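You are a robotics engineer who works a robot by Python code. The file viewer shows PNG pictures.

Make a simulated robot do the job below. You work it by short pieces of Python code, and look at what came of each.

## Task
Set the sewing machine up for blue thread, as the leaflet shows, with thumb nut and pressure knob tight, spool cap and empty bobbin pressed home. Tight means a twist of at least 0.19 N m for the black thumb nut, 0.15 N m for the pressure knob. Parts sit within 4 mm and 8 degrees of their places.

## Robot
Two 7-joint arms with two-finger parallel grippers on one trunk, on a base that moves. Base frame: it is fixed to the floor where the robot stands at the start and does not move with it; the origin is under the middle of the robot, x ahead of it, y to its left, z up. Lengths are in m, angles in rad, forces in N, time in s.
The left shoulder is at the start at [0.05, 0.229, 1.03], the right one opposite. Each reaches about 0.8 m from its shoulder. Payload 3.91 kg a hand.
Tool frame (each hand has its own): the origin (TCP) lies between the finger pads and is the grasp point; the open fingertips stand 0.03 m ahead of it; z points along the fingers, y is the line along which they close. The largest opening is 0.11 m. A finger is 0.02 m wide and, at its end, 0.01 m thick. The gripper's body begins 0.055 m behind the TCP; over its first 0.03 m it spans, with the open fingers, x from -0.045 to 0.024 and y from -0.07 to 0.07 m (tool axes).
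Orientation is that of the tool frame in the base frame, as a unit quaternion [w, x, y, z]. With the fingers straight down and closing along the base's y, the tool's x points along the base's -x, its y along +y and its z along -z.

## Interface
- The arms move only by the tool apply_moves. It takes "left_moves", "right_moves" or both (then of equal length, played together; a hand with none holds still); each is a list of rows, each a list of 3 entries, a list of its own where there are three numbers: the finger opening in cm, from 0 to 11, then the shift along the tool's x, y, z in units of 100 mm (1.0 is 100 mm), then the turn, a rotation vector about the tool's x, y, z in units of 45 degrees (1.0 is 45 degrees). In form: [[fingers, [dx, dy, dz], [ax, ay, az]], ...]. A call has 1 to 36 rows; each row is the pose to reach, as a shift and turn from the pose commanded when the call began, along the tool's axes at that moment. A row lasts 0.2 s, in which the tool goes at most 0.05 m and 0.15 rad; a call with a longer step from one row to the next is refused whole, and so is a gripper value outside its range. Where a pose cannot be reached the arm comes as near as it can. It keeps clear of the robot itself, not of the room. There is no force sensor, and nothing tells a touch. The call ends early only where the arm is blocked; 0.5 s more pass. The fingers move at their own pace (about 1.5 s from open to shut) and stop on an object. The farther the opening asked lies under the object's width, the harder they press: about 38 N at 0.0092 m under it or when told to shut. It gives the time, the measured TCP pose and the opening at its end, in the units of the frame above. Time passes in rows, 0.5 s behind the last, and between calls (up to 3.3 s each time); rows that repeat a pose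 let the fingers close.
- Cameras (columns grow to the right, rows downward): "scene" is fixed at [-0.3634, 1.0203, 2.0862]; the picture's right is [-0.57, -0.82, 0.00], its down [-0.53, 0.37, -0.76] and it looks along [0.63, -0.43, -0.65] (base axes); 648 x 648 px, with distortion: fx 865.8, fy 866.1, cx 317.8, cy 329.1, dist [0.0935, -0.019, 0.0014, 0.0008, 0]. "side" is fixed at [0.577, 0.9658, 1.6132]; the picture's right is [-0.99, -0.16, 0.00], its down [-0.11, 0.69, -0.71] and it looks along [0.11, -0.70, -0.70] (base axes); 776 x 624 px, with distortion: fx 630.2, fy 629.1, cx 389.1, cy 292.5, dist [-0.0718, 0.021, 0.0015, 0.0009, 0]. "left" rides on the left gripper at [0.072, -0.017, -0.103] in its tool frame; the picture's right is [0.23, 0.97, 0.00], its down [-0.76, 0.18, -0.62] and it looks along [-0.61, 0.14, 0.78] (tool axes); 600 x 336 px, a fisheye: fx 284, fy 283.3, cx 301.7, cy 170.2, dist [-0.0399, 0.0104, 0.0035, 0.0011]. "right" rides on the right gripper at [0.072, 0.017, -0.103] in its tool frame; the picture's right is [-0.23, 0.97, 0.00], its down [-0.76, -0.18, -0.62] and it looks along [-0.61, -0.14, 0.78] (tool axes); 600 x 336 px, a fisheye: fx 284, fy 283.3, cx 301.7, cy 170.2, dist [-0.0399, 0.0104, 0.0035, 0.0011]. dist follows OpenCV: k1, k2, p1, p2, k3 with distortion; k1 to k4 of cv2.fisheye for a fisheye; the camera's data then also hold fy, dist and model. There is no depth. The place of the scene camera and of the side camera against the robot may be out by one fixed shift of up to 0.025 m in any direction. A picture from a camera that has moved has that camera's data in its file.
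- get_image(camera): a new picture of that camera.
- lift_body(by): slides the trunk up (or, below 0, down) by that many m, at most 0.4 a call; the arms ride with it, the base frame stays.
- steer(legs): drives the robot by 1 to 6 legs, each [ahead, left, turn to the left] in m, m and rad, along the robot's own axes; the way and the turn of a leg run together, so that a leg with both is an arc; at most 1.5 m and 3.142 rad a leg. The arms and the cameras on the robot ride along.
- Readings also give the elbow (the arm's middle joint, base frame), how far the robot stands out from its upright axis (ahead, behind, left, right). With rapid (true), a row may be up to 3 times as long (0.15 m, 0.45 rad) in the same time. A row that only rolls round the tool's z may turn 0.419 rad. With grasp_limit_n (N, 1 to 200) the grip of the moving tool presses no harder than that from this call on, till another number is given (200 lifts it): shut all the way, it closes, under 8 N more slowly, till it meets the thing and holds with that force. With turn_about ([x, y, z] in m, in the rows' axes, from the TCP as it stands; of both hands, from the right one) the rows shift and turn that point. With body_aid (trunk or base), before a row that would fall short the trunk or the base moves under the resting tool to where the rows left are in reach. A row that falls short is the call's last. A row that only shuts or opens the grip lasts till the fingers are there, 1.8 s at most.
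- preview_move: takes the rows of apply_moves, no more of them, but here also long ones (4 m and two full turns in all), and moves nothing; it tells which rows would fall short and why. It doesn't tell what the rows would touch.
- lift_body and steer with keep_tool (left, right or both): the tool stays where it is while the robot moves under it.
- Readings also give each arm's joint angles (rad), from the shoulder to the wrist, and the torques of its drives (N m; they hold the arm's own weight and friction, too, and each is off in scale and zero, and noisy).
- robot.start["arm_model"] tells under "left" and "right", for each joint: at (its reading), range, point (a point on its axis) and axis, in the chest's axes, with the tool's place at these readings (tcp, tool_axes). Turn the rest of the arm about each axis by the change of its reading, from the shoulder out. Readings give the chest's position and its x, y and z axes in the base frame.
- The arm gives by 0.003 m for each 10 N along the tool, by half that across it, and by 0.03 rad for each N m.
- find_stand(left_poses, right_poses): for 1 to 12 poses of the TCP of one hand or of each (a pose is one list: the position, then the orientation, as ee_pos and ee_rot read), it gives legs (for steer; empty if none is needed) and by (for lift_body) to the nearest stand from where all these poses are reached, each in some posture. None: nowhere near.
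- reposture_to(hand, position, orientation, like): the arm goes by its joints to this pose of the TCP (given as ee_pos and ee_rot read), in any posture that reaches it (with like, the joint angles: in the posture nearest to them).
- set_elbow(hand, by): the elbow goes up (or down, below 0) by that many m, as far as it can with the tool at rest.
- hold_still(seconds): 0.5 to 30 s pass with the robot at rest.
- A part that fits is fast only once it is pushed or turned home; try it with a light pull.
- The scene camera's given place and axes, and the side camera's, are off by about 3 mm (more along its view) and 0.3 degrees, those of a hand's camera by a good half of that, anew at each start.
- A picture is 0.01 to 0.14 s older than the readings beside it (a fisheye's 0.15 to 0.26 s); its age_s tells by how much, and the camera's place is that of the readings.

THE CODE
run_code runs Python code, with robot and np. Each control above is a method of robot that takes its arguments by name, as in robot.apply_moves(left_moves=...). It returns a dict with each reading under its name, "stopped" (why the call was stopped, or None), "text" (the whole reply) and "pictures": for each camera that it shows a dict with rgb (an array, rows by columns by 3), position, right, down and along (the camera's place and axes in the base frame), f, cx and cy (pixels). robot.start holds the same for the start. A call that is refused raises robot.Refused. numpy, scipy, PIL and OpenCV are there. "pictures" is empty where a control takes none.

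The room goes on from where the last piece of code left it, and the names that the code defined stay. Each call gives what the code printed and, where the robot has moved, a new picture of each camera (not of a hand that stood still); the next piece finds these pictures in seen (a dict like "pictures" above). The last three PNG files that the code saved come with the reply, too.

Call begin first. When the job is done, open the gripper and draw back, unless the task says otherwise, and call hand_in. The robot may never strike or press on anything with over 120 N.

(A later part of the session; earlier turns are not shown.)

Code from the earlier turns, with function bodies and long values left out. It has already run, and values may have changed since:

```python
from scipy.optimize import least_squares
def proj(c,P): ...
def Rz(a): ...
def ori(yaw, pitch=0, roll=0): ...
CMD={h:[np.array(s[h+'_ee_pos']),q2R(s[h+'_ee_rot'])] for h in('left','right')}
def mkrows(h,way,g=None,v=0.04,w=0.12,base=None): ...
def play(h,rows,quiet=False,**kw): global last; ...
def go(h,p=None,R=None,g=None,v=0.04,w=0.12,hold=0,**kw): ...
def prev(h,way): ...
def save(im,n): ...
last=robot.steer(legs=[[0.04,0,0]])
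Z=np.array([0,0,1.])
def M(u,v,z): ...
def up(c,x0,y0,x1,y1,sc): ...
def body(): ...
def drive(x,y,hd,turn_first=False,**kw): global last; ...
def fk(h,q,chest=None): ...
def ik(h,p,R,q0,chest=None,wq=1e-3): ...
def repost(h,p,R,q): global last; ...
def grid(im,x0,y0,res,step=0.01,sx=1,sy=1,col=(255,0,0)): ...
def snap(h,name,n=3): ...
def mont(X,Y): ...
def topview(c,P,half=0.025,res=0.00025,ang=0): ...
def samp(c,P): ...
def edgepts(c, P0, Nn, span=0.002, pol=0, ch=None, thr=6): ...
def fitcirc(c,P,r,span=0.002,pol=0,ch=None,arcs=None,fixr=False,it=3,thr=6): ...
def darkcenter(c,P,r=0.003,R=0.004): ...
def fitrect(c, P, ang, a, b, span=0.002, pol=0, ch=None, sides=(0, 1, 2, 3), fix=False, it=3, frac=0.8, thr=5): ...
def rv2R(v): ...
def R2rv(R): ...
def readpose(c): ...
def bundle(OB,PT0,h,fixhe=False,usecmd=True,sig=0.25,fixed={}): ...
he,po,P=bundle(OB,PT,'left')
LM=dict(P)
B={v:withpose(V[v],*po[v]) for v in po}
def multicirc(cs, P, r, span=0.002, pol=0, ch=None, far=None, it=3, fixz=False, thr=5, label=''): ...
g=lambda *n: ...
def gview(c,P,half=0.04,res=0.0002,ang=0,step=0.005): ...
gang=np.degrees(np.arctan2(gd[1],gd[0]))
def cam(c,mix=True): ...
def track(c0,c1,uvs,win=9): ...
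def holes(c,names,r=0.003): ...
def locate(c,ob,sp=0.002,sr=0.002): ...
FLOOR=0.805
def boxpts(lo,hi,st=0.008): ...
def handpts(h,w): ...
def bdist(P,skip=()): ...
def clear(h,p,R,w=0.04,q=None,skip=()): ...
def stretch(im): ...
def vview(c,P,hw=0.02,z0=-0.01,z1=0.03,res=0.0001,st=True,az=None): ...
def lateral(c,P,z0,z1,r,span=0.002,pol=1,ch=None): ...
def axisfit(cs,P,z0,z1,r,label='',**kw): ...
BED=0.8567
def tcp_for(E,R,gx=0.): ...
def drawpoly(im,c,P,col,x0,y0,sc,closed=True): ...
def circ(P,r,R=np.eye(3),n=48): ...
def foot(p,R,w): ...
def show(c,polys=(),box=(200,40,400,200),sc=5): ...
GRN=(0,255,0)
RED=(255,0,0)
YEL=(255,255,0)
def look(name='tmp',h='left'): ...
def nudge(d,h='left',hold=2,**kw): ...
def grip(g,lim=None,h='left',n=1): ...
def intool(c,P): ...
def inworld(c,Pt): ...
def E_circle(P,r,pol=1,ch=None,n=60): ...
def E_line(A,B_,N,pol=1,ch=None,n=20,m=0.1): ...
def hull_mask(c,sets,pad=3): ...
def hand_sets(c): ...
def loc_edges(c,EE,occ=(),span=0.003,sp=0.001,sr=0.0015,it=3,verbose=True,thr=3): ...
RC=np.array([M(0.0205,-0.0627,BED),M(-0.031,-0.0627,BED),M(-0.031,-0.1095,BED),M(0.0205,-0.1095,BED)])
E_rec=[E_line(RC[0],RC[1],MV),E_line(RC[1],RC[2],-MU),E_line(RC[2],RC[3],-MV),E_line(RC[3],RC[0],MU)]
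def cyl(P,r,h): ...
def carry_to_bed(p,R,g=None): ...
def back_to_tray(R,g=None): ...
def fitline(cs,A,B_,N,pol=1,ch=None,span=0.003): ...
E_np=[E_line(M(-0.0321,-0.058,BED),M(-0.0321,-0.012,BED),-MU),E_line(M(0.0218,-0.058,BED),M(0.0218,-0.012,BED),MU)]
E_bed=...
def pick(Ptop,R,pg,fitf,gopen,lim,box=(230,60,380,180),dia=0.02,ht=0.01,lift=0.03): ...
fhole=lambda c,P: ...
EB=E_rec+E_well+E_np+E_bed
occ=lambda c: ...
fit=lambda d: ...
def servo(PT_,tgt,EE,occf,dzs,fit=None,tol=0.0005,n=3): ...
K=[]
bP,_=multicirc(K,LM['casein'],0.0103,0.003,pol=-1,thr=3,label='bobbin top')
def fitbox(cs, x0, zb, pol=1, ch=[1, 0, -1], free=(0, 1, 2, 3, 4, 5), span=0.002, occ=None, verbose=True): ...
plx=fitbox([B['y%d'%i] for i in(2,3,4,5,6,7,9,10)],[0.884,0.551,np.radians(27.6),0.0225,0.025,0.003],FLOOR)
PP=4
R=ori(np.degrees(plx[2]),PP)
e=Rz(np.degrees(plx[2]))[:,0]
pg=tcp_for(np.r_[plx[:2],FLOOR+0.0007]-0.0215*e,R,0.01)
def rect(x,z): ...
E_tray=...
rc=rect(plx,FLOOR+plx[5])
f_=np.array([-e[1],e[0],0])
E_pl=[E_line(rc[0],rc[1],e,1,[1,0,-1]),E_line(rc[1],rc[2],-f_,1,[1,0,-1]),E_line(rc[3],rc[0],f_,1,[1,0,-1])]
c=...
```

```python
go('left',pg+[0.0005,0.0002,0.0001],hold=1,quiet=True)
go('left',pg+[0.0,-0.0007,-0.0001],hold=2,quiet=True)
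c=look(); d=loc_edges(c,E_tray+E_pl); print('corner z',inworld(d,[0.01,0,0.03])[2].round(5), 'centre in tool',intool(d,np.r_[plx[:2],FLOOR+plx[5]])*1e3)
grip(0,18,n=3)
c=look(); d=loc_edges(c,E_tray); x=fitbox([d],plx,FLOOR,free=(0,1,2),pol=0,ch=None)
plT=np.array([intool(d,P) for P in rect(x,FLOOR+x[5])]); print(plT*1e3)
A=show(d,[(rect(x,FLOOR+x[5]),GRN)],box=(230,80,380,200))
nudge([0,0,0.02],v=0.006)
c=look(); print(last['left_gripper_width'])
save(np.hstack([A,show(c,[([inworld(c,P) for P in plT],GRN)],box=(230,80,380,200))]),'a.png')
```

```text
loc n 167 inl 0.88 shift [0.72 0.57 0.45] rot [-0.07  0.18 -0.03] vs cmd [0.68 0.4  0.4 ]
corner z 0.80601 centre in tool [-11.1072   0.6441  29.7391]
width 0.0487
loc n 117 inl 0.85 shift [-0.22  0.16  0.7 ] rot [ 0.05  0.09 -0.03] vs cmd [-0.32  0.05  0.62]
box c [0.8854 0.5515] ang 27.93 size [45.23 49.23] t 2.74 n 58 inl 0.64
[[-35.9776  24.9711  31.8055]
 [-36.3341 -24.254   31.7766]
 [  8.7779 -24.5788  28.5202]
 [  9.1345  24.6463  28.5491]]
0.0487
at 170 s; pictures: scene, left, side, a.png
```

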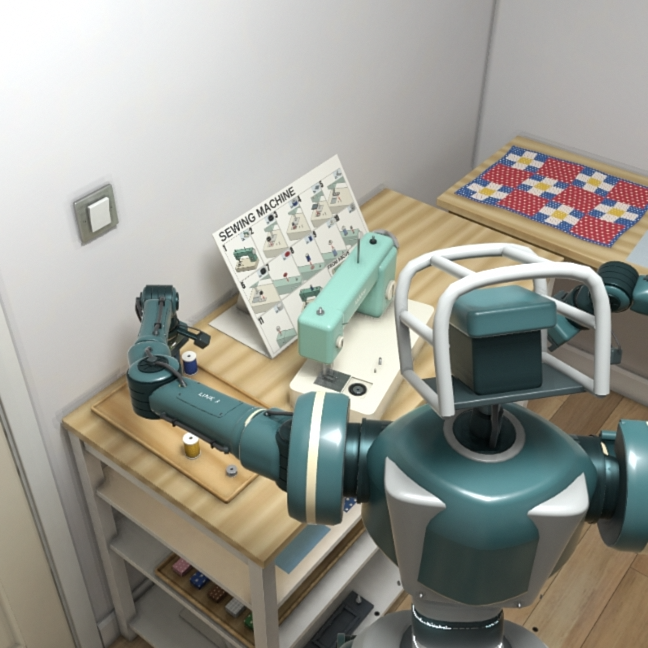

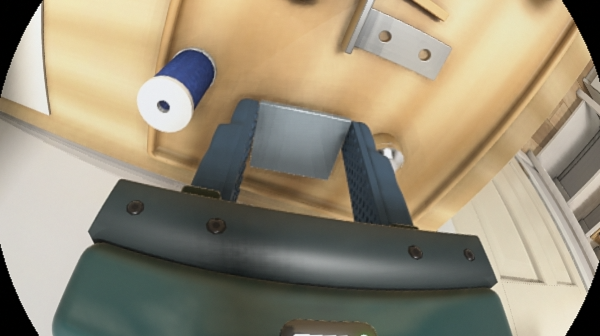

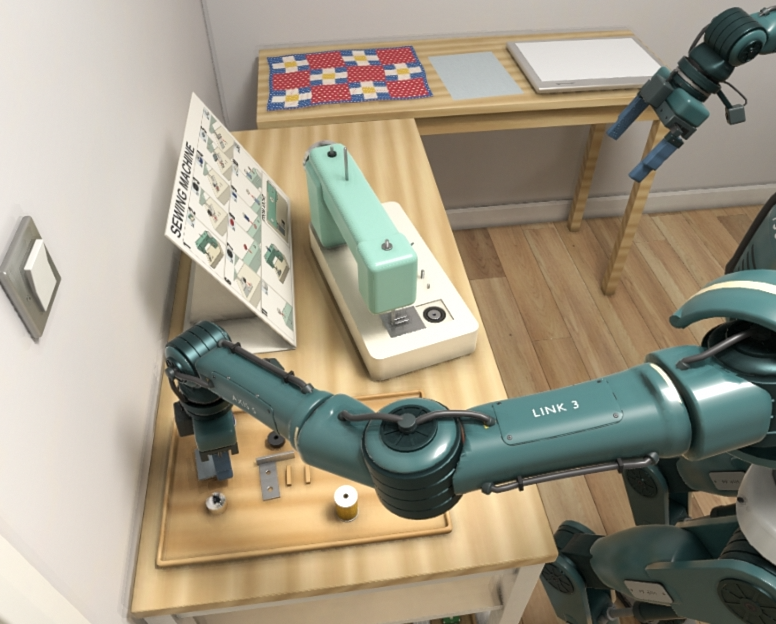

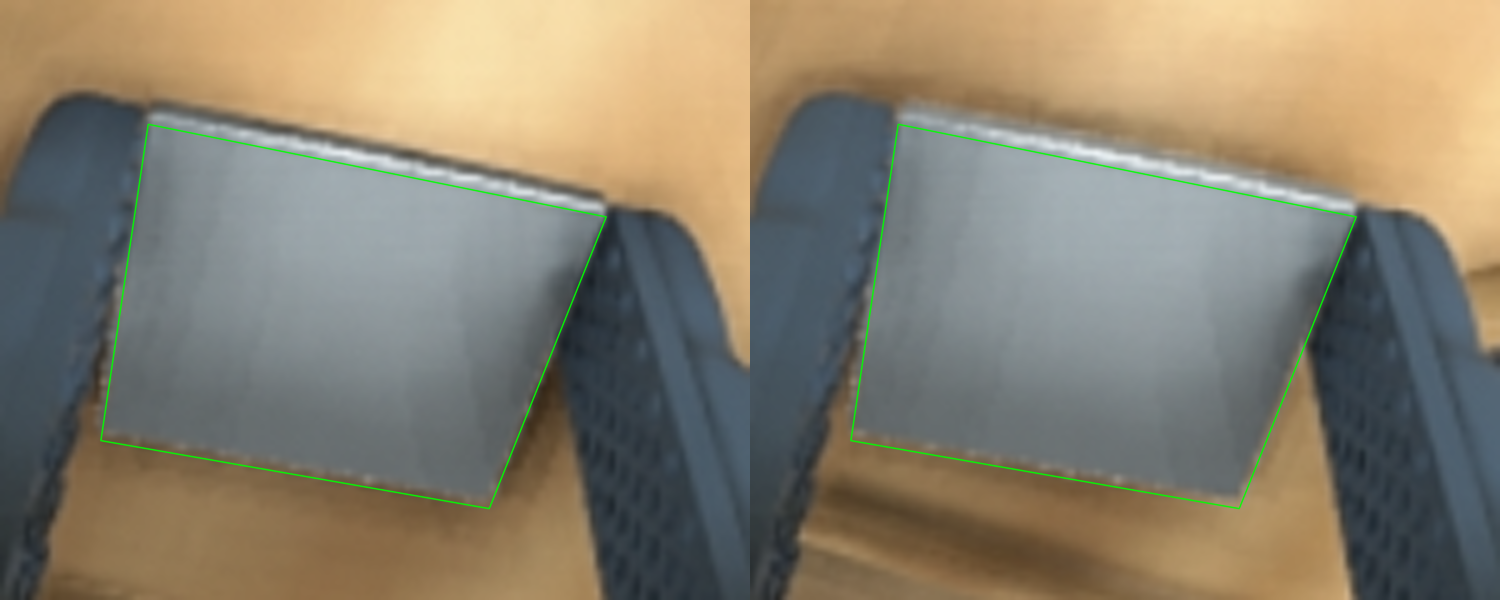

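```python
def plate_in_hand(c,Pc):
    P=inworld(c,Pc); Rr=c['pose'][1]; a=np.arctan2(-Rr[1,0],-Rr[0,0])
    x=fitbox([c],[P[0],P[1],a,plx[3],plx[4],plx[5]],P[2]-plx[5],free=(0,1,2)); print('yaw rel',np.degrees(x[2]-a).round(2))
    return x,intool(c,np.r_[x[:2],P[2]])
x,plC=plate_in_hand(c,np.array([-0.0113,-0.00015,0.0297])); print(plC*1e3)
A=show(c,[(rect(x,inworld(c,plC)[2]),GRN),(rect(x,inworld(c,plC)[2]-plx[5]),YEL)],box=(230,80,380,200))
R=ori(30,PP); RCc=RC.mean(0)
tgt=np.r_[RCc[:2],BED+0.0024]; p=tgt+[0,0,0.02]-R@plC
print(clear('left',p,R,0.05),clear('left',p-[0,0,0.02],R,0.05))
save(A,'a.png')
```

```text
box c [0.8849 0.5509] ang 27.81 size [45.23 49.23] t 2.74 n 62 inl 1.00
yaw rel 0.29
[-12.1542  -0.1922  29.7631]
([(0.0055, 'box', 'dial'), (0.0262, 'body', 'dial'), (0.0317, 'neck', 'head')], array([ 1.35,  0.63, -1.45,  1.64,  1.34, -1.61,  2.22]), 0.0) ([(0.0055, 'box', 'dial'), (0.0191, 'fore', 'head'), (0.0263, 'fing', 'bed')], array([ 1.31,  0.62, -1.46,  1.62,  1.3 , -1.58,  2.22]), 0.0)
at 170 s; pictures: a.png
```

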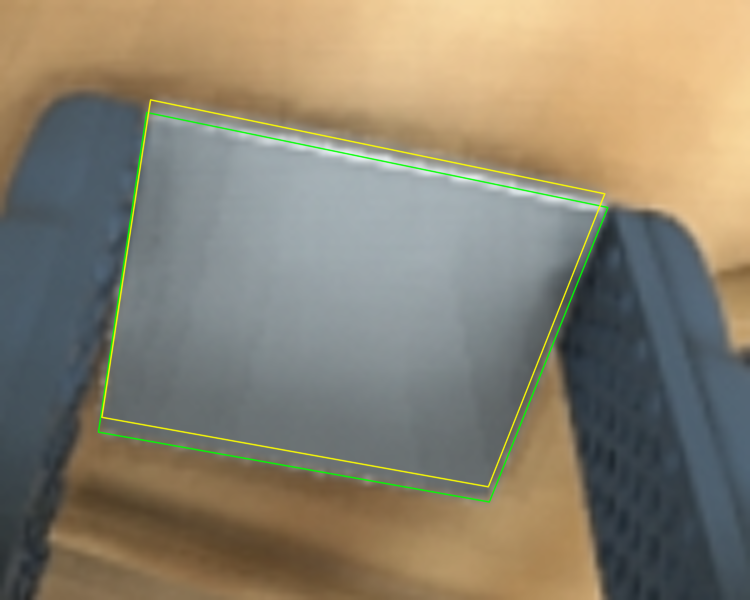

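```python
def elbow(h,by):
    global last
    last=robot.set_elbow(hand=h,by=by); print(last['stopped'],last[h+'_elbow'],np.round(last[h+'_joint angles'],2))
go('left',np.r_[CMD['left'][0][:2],0.96],v=0.02,quiet=True)
go('left',[0.68,0.52,0.96],v=0.03,quiet=True)
print(last['left_elbow']); elbow('left',0.09)
R=ori(30-0.29,PP); p=tgt+[0,0,0.02]-R@plC
carry_to_bed(p,R)
print(clear('left',p-[0,0,0.02],R,0.05))
occ=lambda c:[rect(np.r_[inworld(c,plC)[:2],np.radians(30),plx[3:]],inworld(c,plC)[2]).tolist()+rect(np.r_[inworld(c,plC)[:2],np.radians(30),plx[3:]],inworld(c,plC)[2]-0.003).tolist()]
d=servo(plC,tgt,EB,occ,[0.02,0.004])
zz=inworld(d,plC)[2]; x=np.r_[inworld(d,plC)[:2],np.radians(30),plx[3:]]
save(show(d,[(rect(x,zz),YEL),(RC,GRN)],box=(200,60,410,210),sc=6),'a.png')
print(np.degrees(R2rv(d['pose'][1]@ori(30,PP).T)))
```

```text
[0.5323, 0.7836, 1.1447]
None [0.5323, 0.7836, 1.1447] [ 1.29  1.49 -1.29  1.97  1.48 -1.59  1.66]
left t=180 pos [0.5979 0.2441 0.9066] err mm [ 0.5  0.5 -1.3] rot err deg [-0.23  0.03 -0.14] w 0.0487 q [ 1.31  0.63 -1.39  1.64  1.3  -1.65  2.21]
([(0.0054, 'box', 'dial'), (0.0178, 'fore', 'head'), (0.0263, 'body', 'dial')], array([ 1.28,  0.62, -1.41,  1.62,  1.28, -1.62,  2.21]), 0.0)
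dz 20.0 err [ 0.06  0.13 -0.57] vs cmd [ 0.05  0.3  -0.53] n 100 inl 1.00 
dz 20.0 err [-0.04  0.19  0.67] vs cmd [-0.01  0.47  0.12] n 103 inl 0.98 
dz 20.0 err [ 0.19  0.32 -0.01] vs cmd [0.2  0.76 0.12] n 103 inl 0.97 
dz 4.0 err [ 0.19  0.32 16.  ] vs cmd [0.2  0.76 0.13] n 103 inl 0.97 
dz 4.0 err [-0.45 -0.51 -0.26] vs cmd [-0.23  0.28 -0.12] n 57 inl 1.00 
dz 4.0 err [-0.19 -0.26 -0.3 ] vs cmd [-0.44  0.   -0.43] n 65 inl 0.98 
[-0.1947  0.0331 -0.444 ]
at 183 s; pictures: scene, left, side, a.png
```

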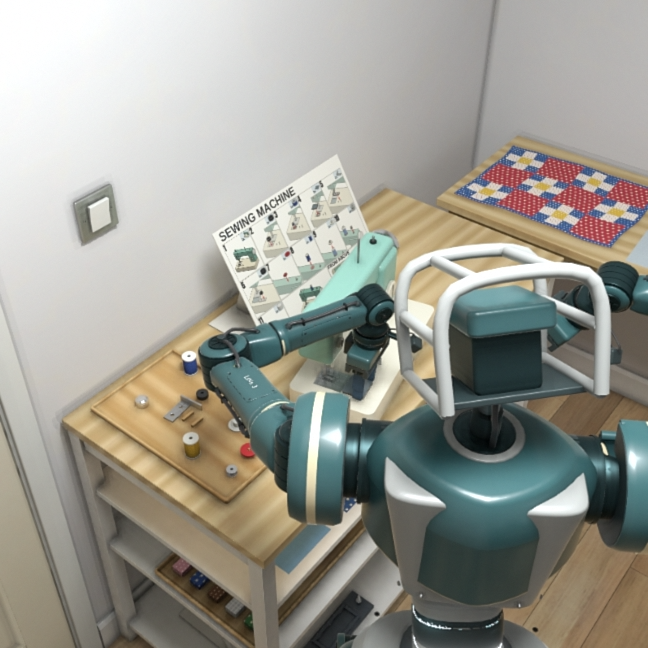

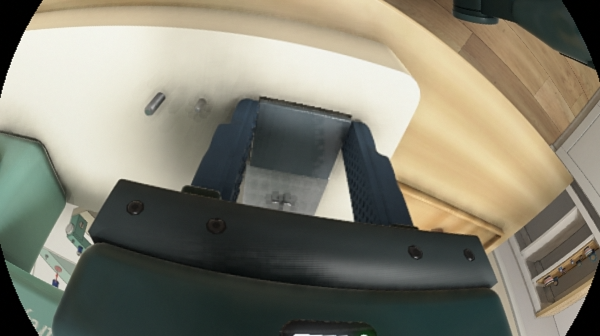

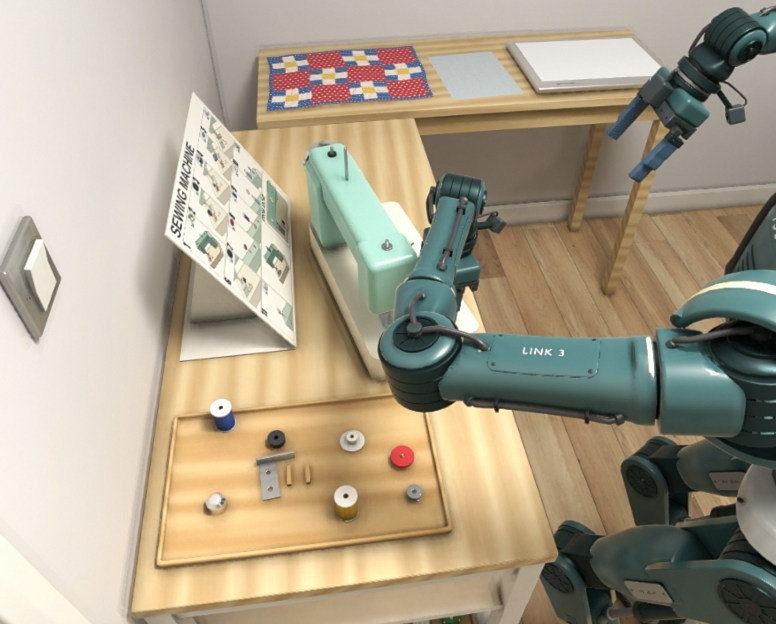

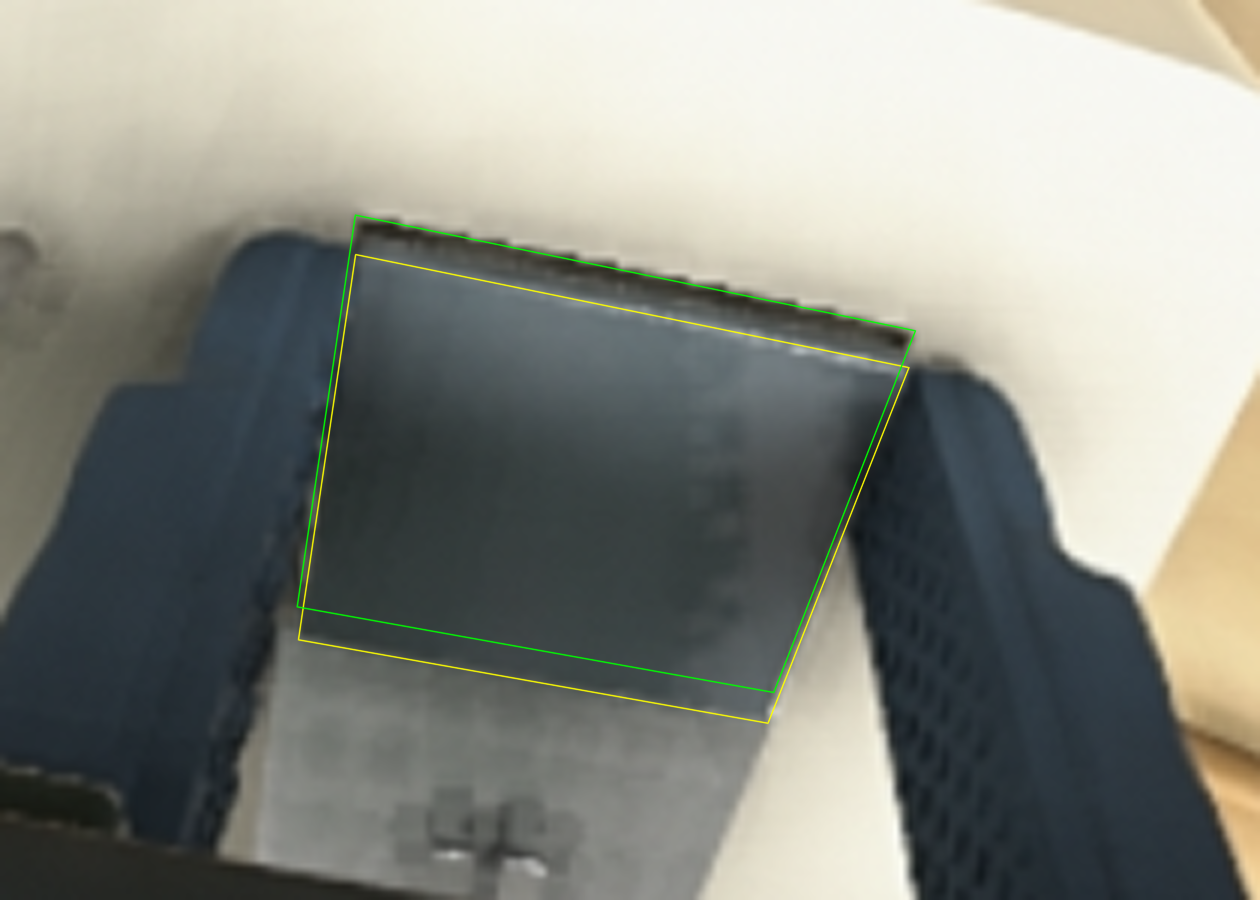

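```python
d=servo(plC,tgt,EB,occ,[0.0012,0.0],tol=0.0004,n=2)
print('corner z',inworld(d,[0.01,0,0.03])[2]-BED)
zz=inworld(d,plC)[2]; x=np.r_[inworld(d,plC)[:2],np.radians(30),plx[3:]]
save(show(d,[(rect(x,zz),YEL),(RC,GRN)],box=(200,60,410,210),sc=6),'a.png')
```

```text
dz 1.2 err [-0.21 -0.3   2.56] vs cmd [-0.45 -0.03 -0.37] n 65 inl 0.98 
dz 1.2 err [0.49 0.68 0.62] vs cmd [0.03 0.6  0.23] n 66 inl 1.00 
dz 1.2 err [-0.4  -0.45 -0.03] vs cmd [-0.4   0.25  0.21] n 54 inl 1.00 
dz 0.0 err [-0.36 -0.42  1.11] vs cmd [-0.36  0.27  0.15] n 53 inl 1.00 
dz 0.0 err [-0.24 -0.24  0.95] vs cmd [-0.57 -0.01  1.1 ] n 53 inl 1.00 
dz 0.0 err [-0.25 -0.12  0.6 ] vs cmd [-0.69 -0.1   1.77] n 54 inl 1.00 
corner z 0.001362524398677234
at 186 s; pictures: scene, left, side, a.png
```

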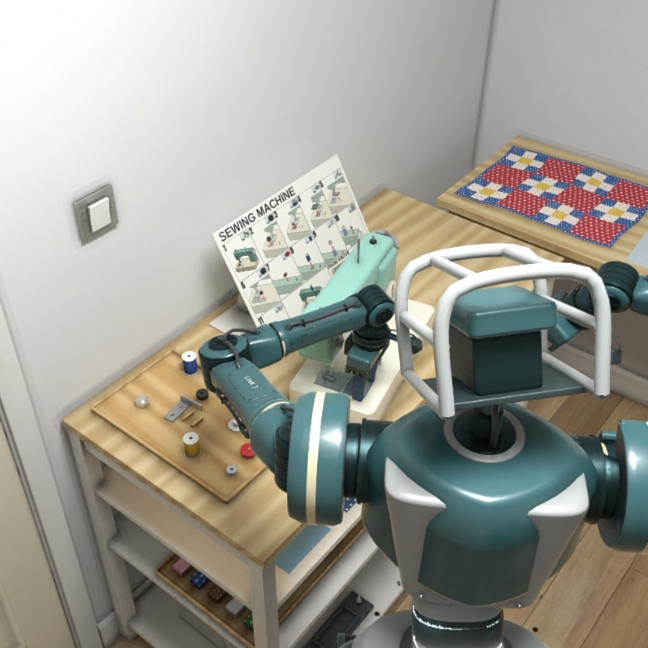

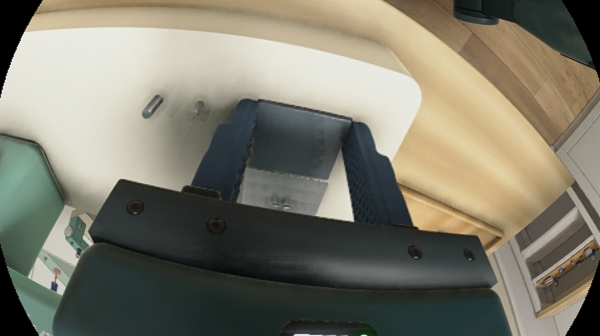

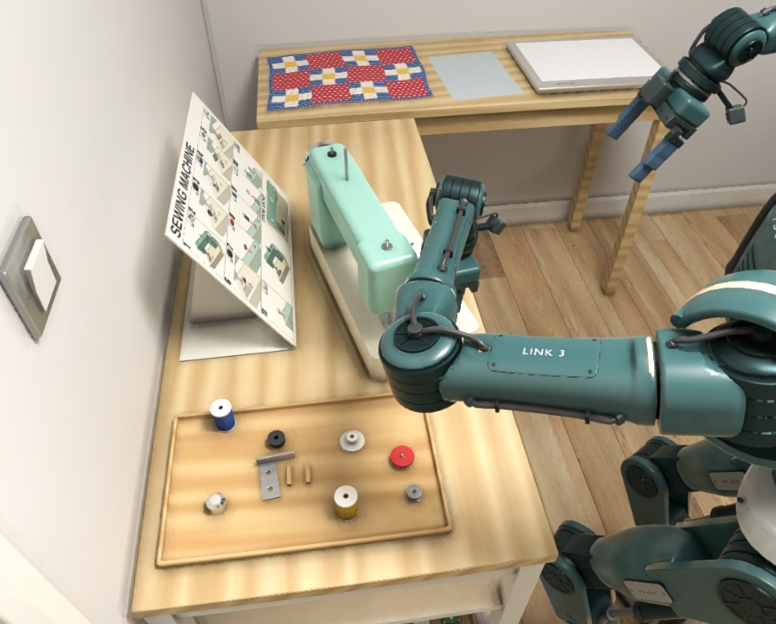

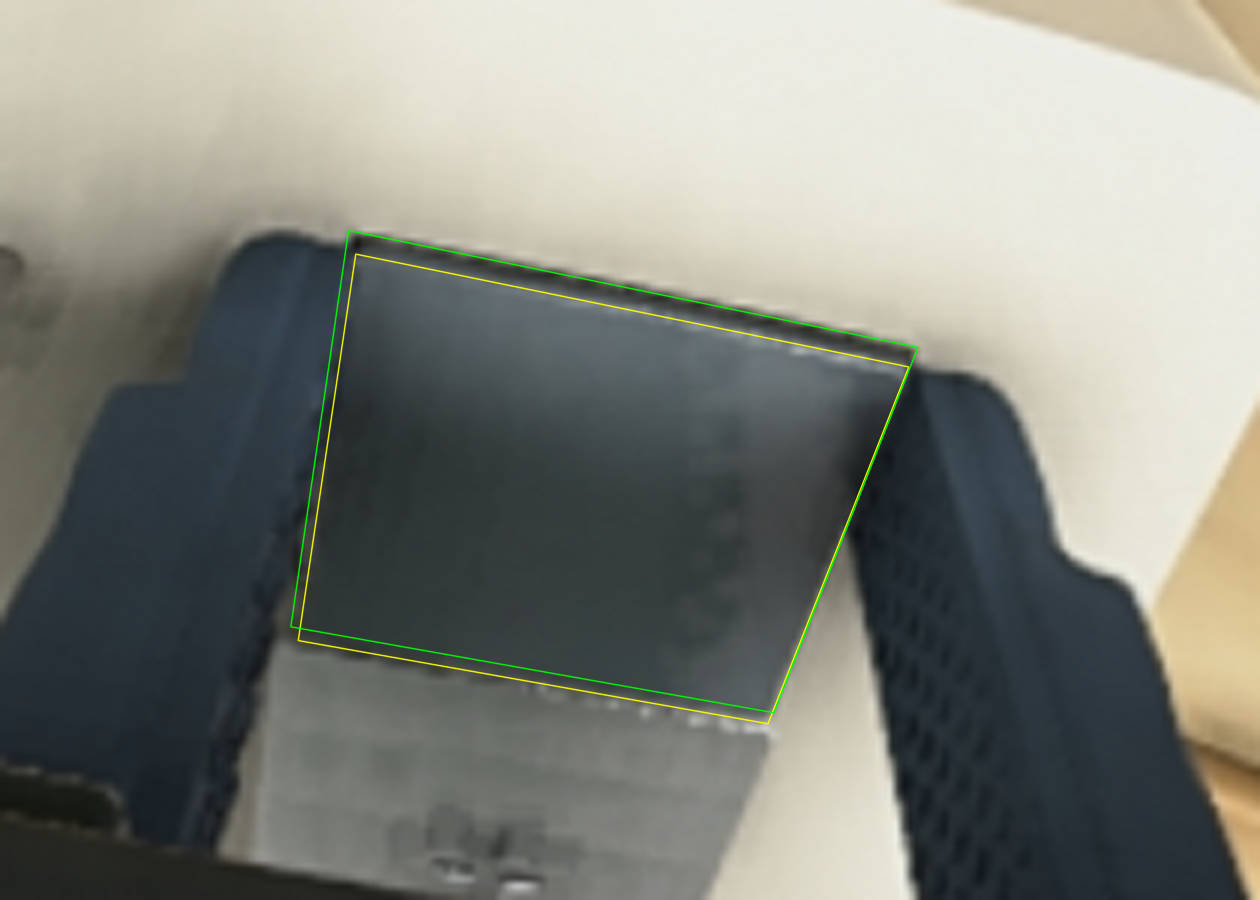

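```python
A=stretch(up(d,230,90,380,200,5))
nudge([0,0,0.0014])
grip(5.4,n=3)
nudge([0,0,0.02],v=0.01)
K=[]
for p,R in[(M(-0.005,-0.108,0.915),ori(30,5)),(M(0.04,-0.12,0.925),ori(15,10)),(M(-0.03,-0.125,0.92),ori(45,18))]:
    go('left',p,R,g=9,hold=3,quiet=True,v=0.02); K.append(loc_edges(look(),E_rec+E_np+E_bed))
save(np.hstack([gview(c,RCc,0.035,0.00015,30) for c in K]),'a.png')
save(np.hstack([A,show(K[2],[(RC,GRN)],box=(250,50,400,160))]),'b.png')
```

```text
width 0.0538
loc n 156 inl 0.96 shift [-0.21  0.32 -0.47] rot [ 0.01  0.08 -0.03] vs cmd [-0.17  0.39 -0.3 ]
loc n 137 inl 0.99 shift [ 0.27  0.28 -0.33] rot [-0.02  0.07 -0.04] vs cmd [-0.04  0.26 -0.41]
loc n 124 inl 0.98 shift [0.16 0.09 0.76] rot [ 0.01  0.1  -0.05] vs cmd [0.87 0.43 0.93]
at 193 s; pictures: scene, left, side, a.png, b.png
```

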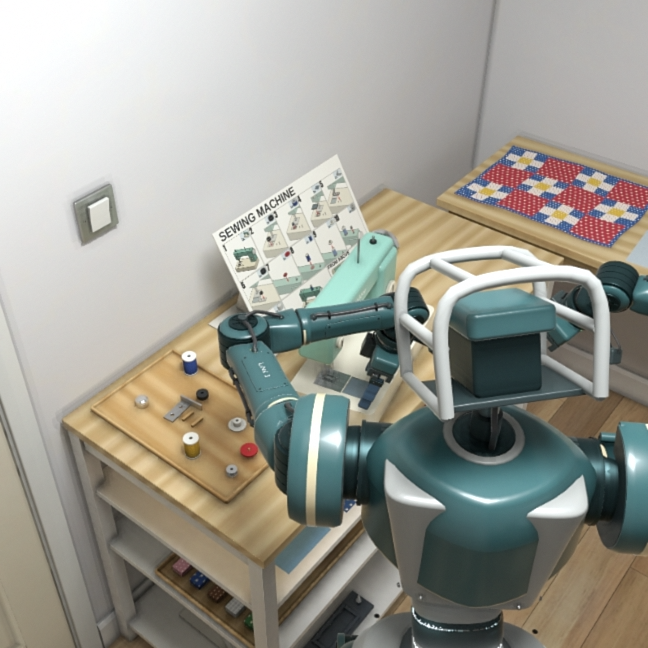

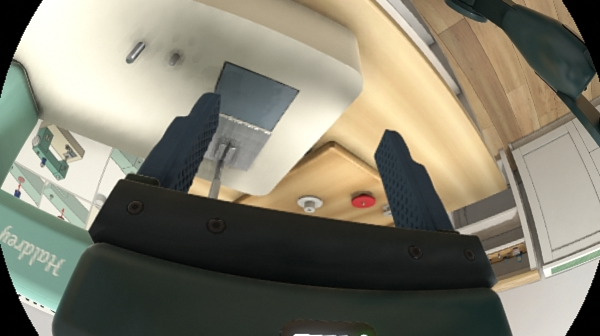

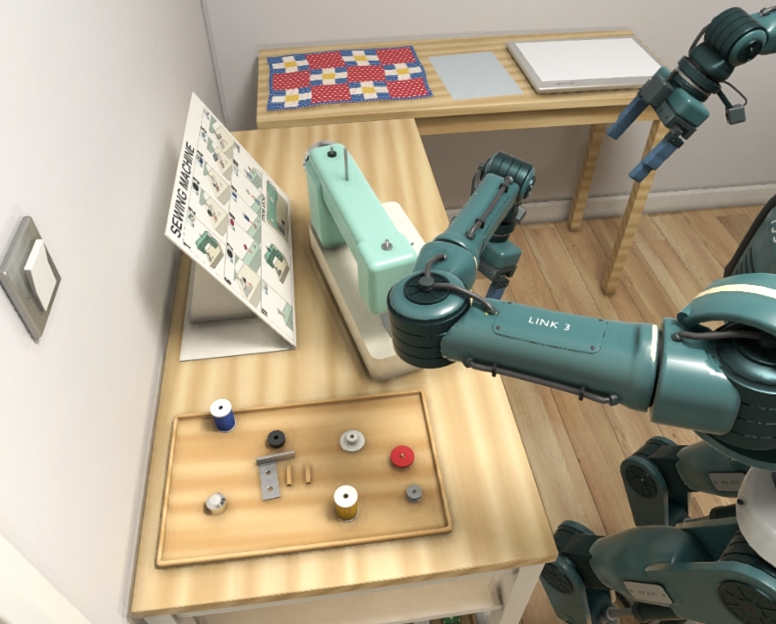

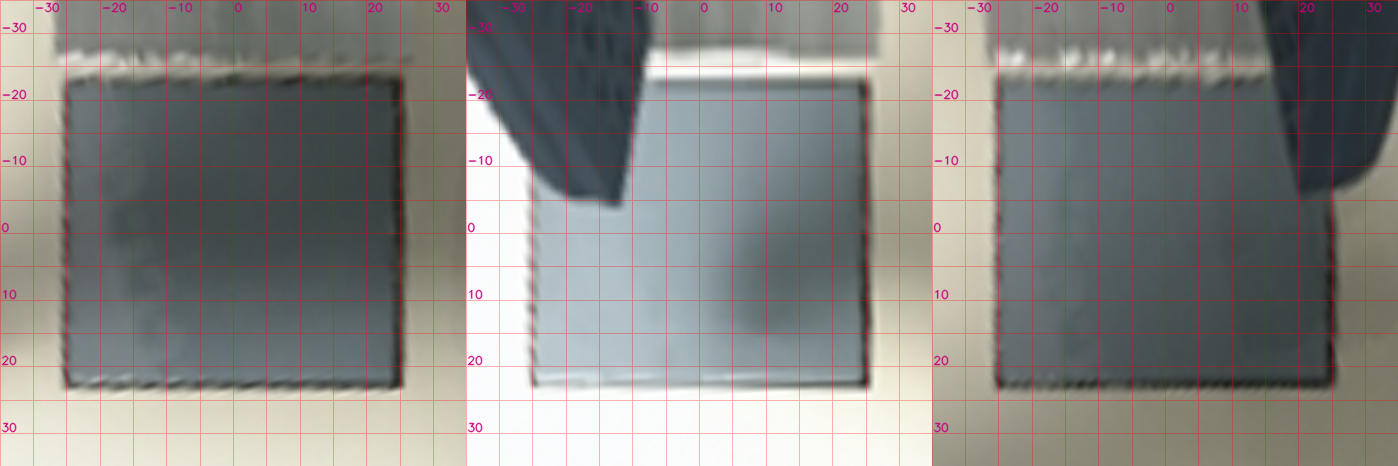

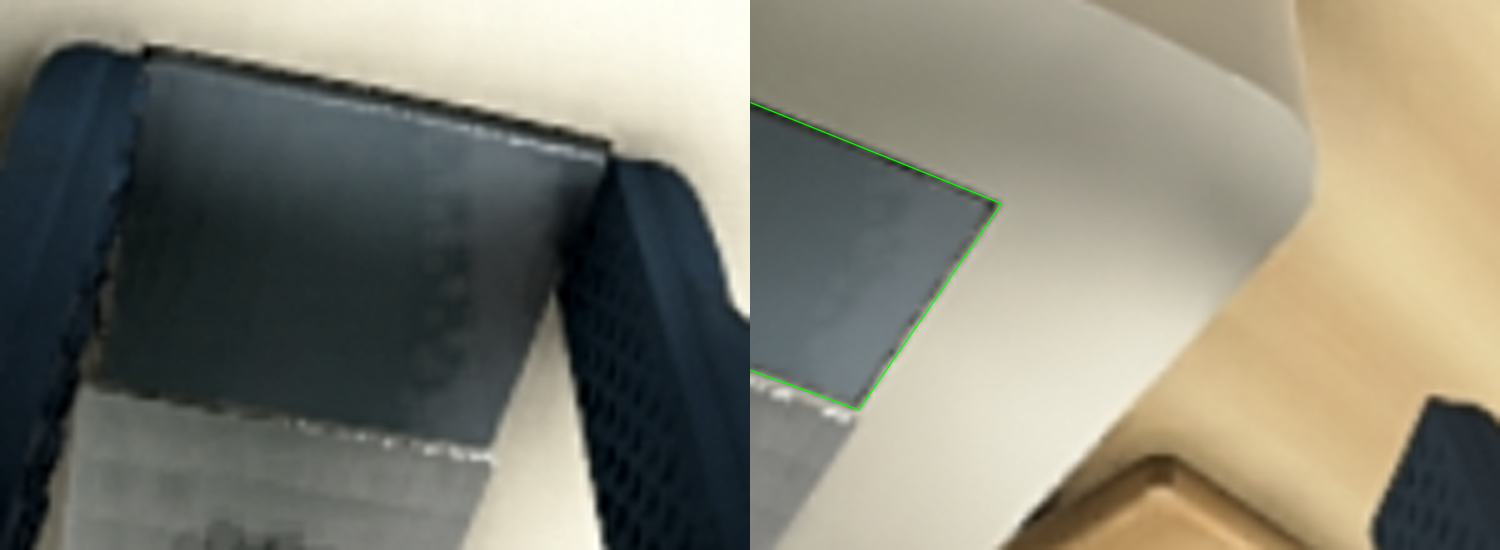

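```python
back_to_tray(ori(10,4),g=3)
gdir=Rz(gang)[:,0]; gy=gang+90-360; galong=Rz(gy)[:,0]
R=ori(gy,4); gtop=0.8185
fence=LM['gh1']-0.017*gdir+0.002*galong
pg=tcp_for(np.r_[fence[:2],0.8122],R,0.0)
way=[(np.array([0.76,0.55,0.95]),ori(-70,4)),(pg+[0,0,0.09],R)]
r=prev('left',way+[(pg,R)])
if 'every row' in r['text']:
    play('left',mkrows('left',way))
    go('left',pg+[0,0,0.02],R,hold=3,v=0.02)
    c=look('gd0'); d=locate(c,holes(c,['nut']))
    fb=lambda z:np.array([np.r_[LM['gh1'][:2],z]-a*gdir+b*galong for a,b in[(0.015,-0.016),(0.019,-0.016),(0.019,0.04),(0.015,0.04)]])
    save(show(c,[(fb(gtop),GRN),(circ(LM['gh1'],0.0032),GRN),(circ(LM['gh2'],0.0037),GRN),(circ(LM['nut'],0.0127),GRN)]+[(f,RED) for f in foot(pg,R,0.009)],box=(180,20,430,200),sc=5),'a.png')
```

```text
every row is in reach
left t=202 pos [0.8153 0.5321 0.9318] err mm [-0.2  1.  -0.3] rot err deg [-0.08  0.31 -0.16] w 0.03 q [ 1.33  1.2  -1.34  1.18  1.55 -1.58 -2.08]
left t=204 pos [0.8154 0.5296 0.8614] err mm [-0.1 -1.5 -0.7] rot err deg [-0.08  0.31 -0.16] w 0.03 q [ 1.19  1.15 -1.35  1.12  1.56 -1.42 -2.1 ]
at 204 s; pictures: scene, left, side, a.png
```

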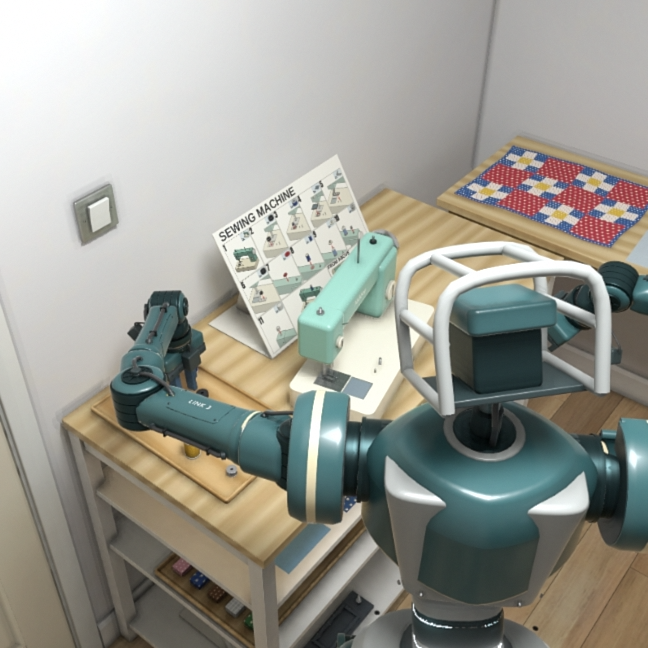

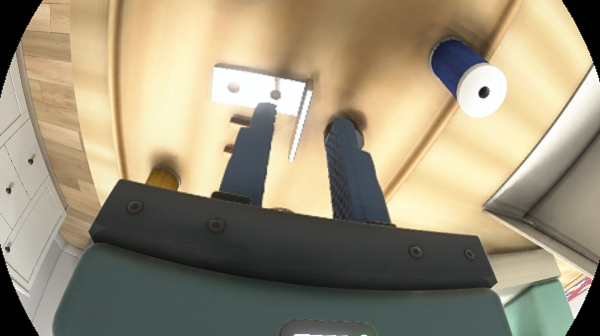

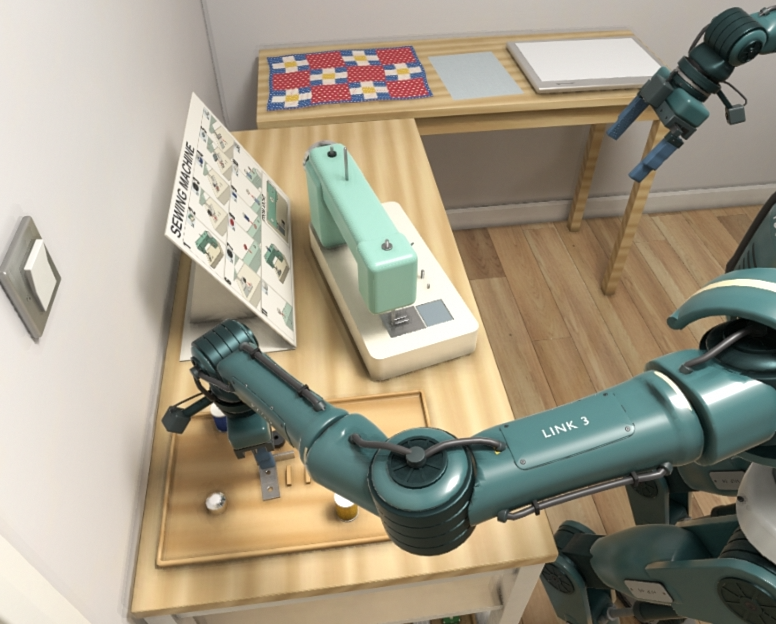

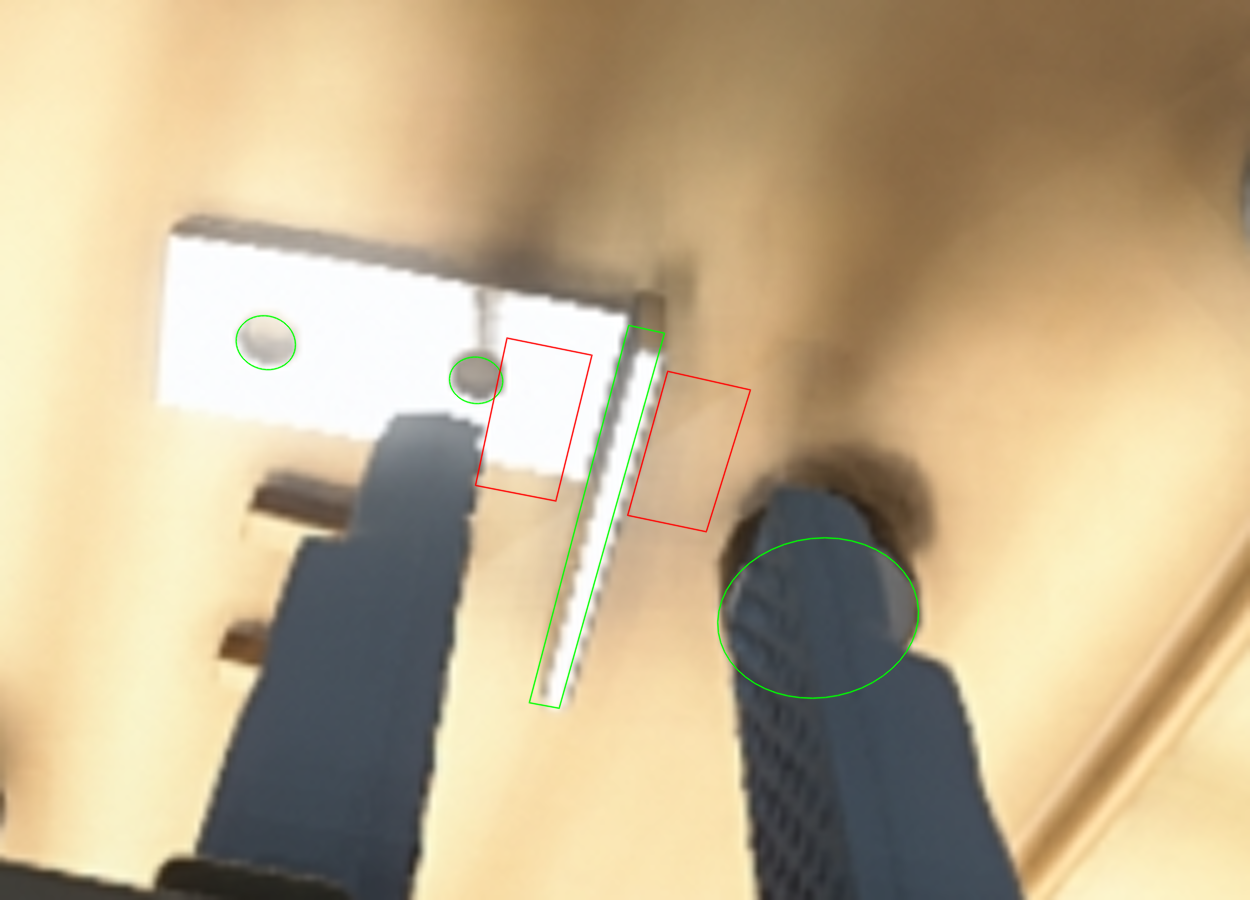

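```python
pg=pg-0.0007*gdir
go('left',pg+[0,0,0.014],g=1.0,hold=5,quiet=True)
go('left',pg,v=0.005,hold=2)
c=look(); A=show(c,[],box=(200,60,400,190),sc=4)
def gfit(c,H1,H2):
    a=fitcirc(c,H1,0.0033,0.002,thr=3,arcs=None); b=fitcirc(c,H2,0.0038,0.002,thr=3)
    return a,b
a,b=gfit(c,LM['gh1'],LM['gh2']); print('pre',intool(c,a['P'])*1e3,a['r'],a['frac'],intool(c,b['P'])*1e3,b['r'],b['frac'])
grip(0,22,n=3)
c=look('gd1'); a,b=gfit(c,LM['gh1'],LM['gh2']); print('held',intool(c,a['P'])*1e3,a['r'],a['frac'],intool(c,b['P'])*1e3,b['r'],b['frac'])
g1T,g2T=intool(c,a['P']),intool(c,b['P'])
A2=show(c,[(circ(a['P'],0.0033),GRN),(circ(b['P'],0.0038),GRN)],box=(200,60,400,190),sc=4)
nudge([0,0,0.02],v=0.005)
c=look('gd2'); print(last['left_gripper_width'])
A3=show(c,[(circ(inworld(c,g1T),0.0033),GRN),(circ(inworld(c,g2T),0.0038),GRN)],box=(200,60,400,190),sc=4)
save(np.vstack([np.hstack([A,A2]),np.hstack([A3,A3*0])]),'a.png')
```

```text
left t=206 pos [0.8161 0.5307 0.8416] err mm [ 0.4  0.2 -0.5] rot err deg [-0.24 -0.07 -0.15] w 0.0099 q [ 1.15  1.14 -1.36  1.09  1.56 -1.38 -2.12]
pre [  3.0421 -17.9752  32.8687] 0.0031634972017069597 0.6944444444444444 [  2.881  -43.5581  32.8753] 0.003620171844170995 1.0
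width 0.0031
held [  3.0727 -18.051   32.8652] 0.003296449259359613 1.0 [  2.9941 -43.898   32.8636] 0.0036416832114914924 0.9861111111111112
0.0031
at 209 s; pictures: scene, left, side, a.png
```

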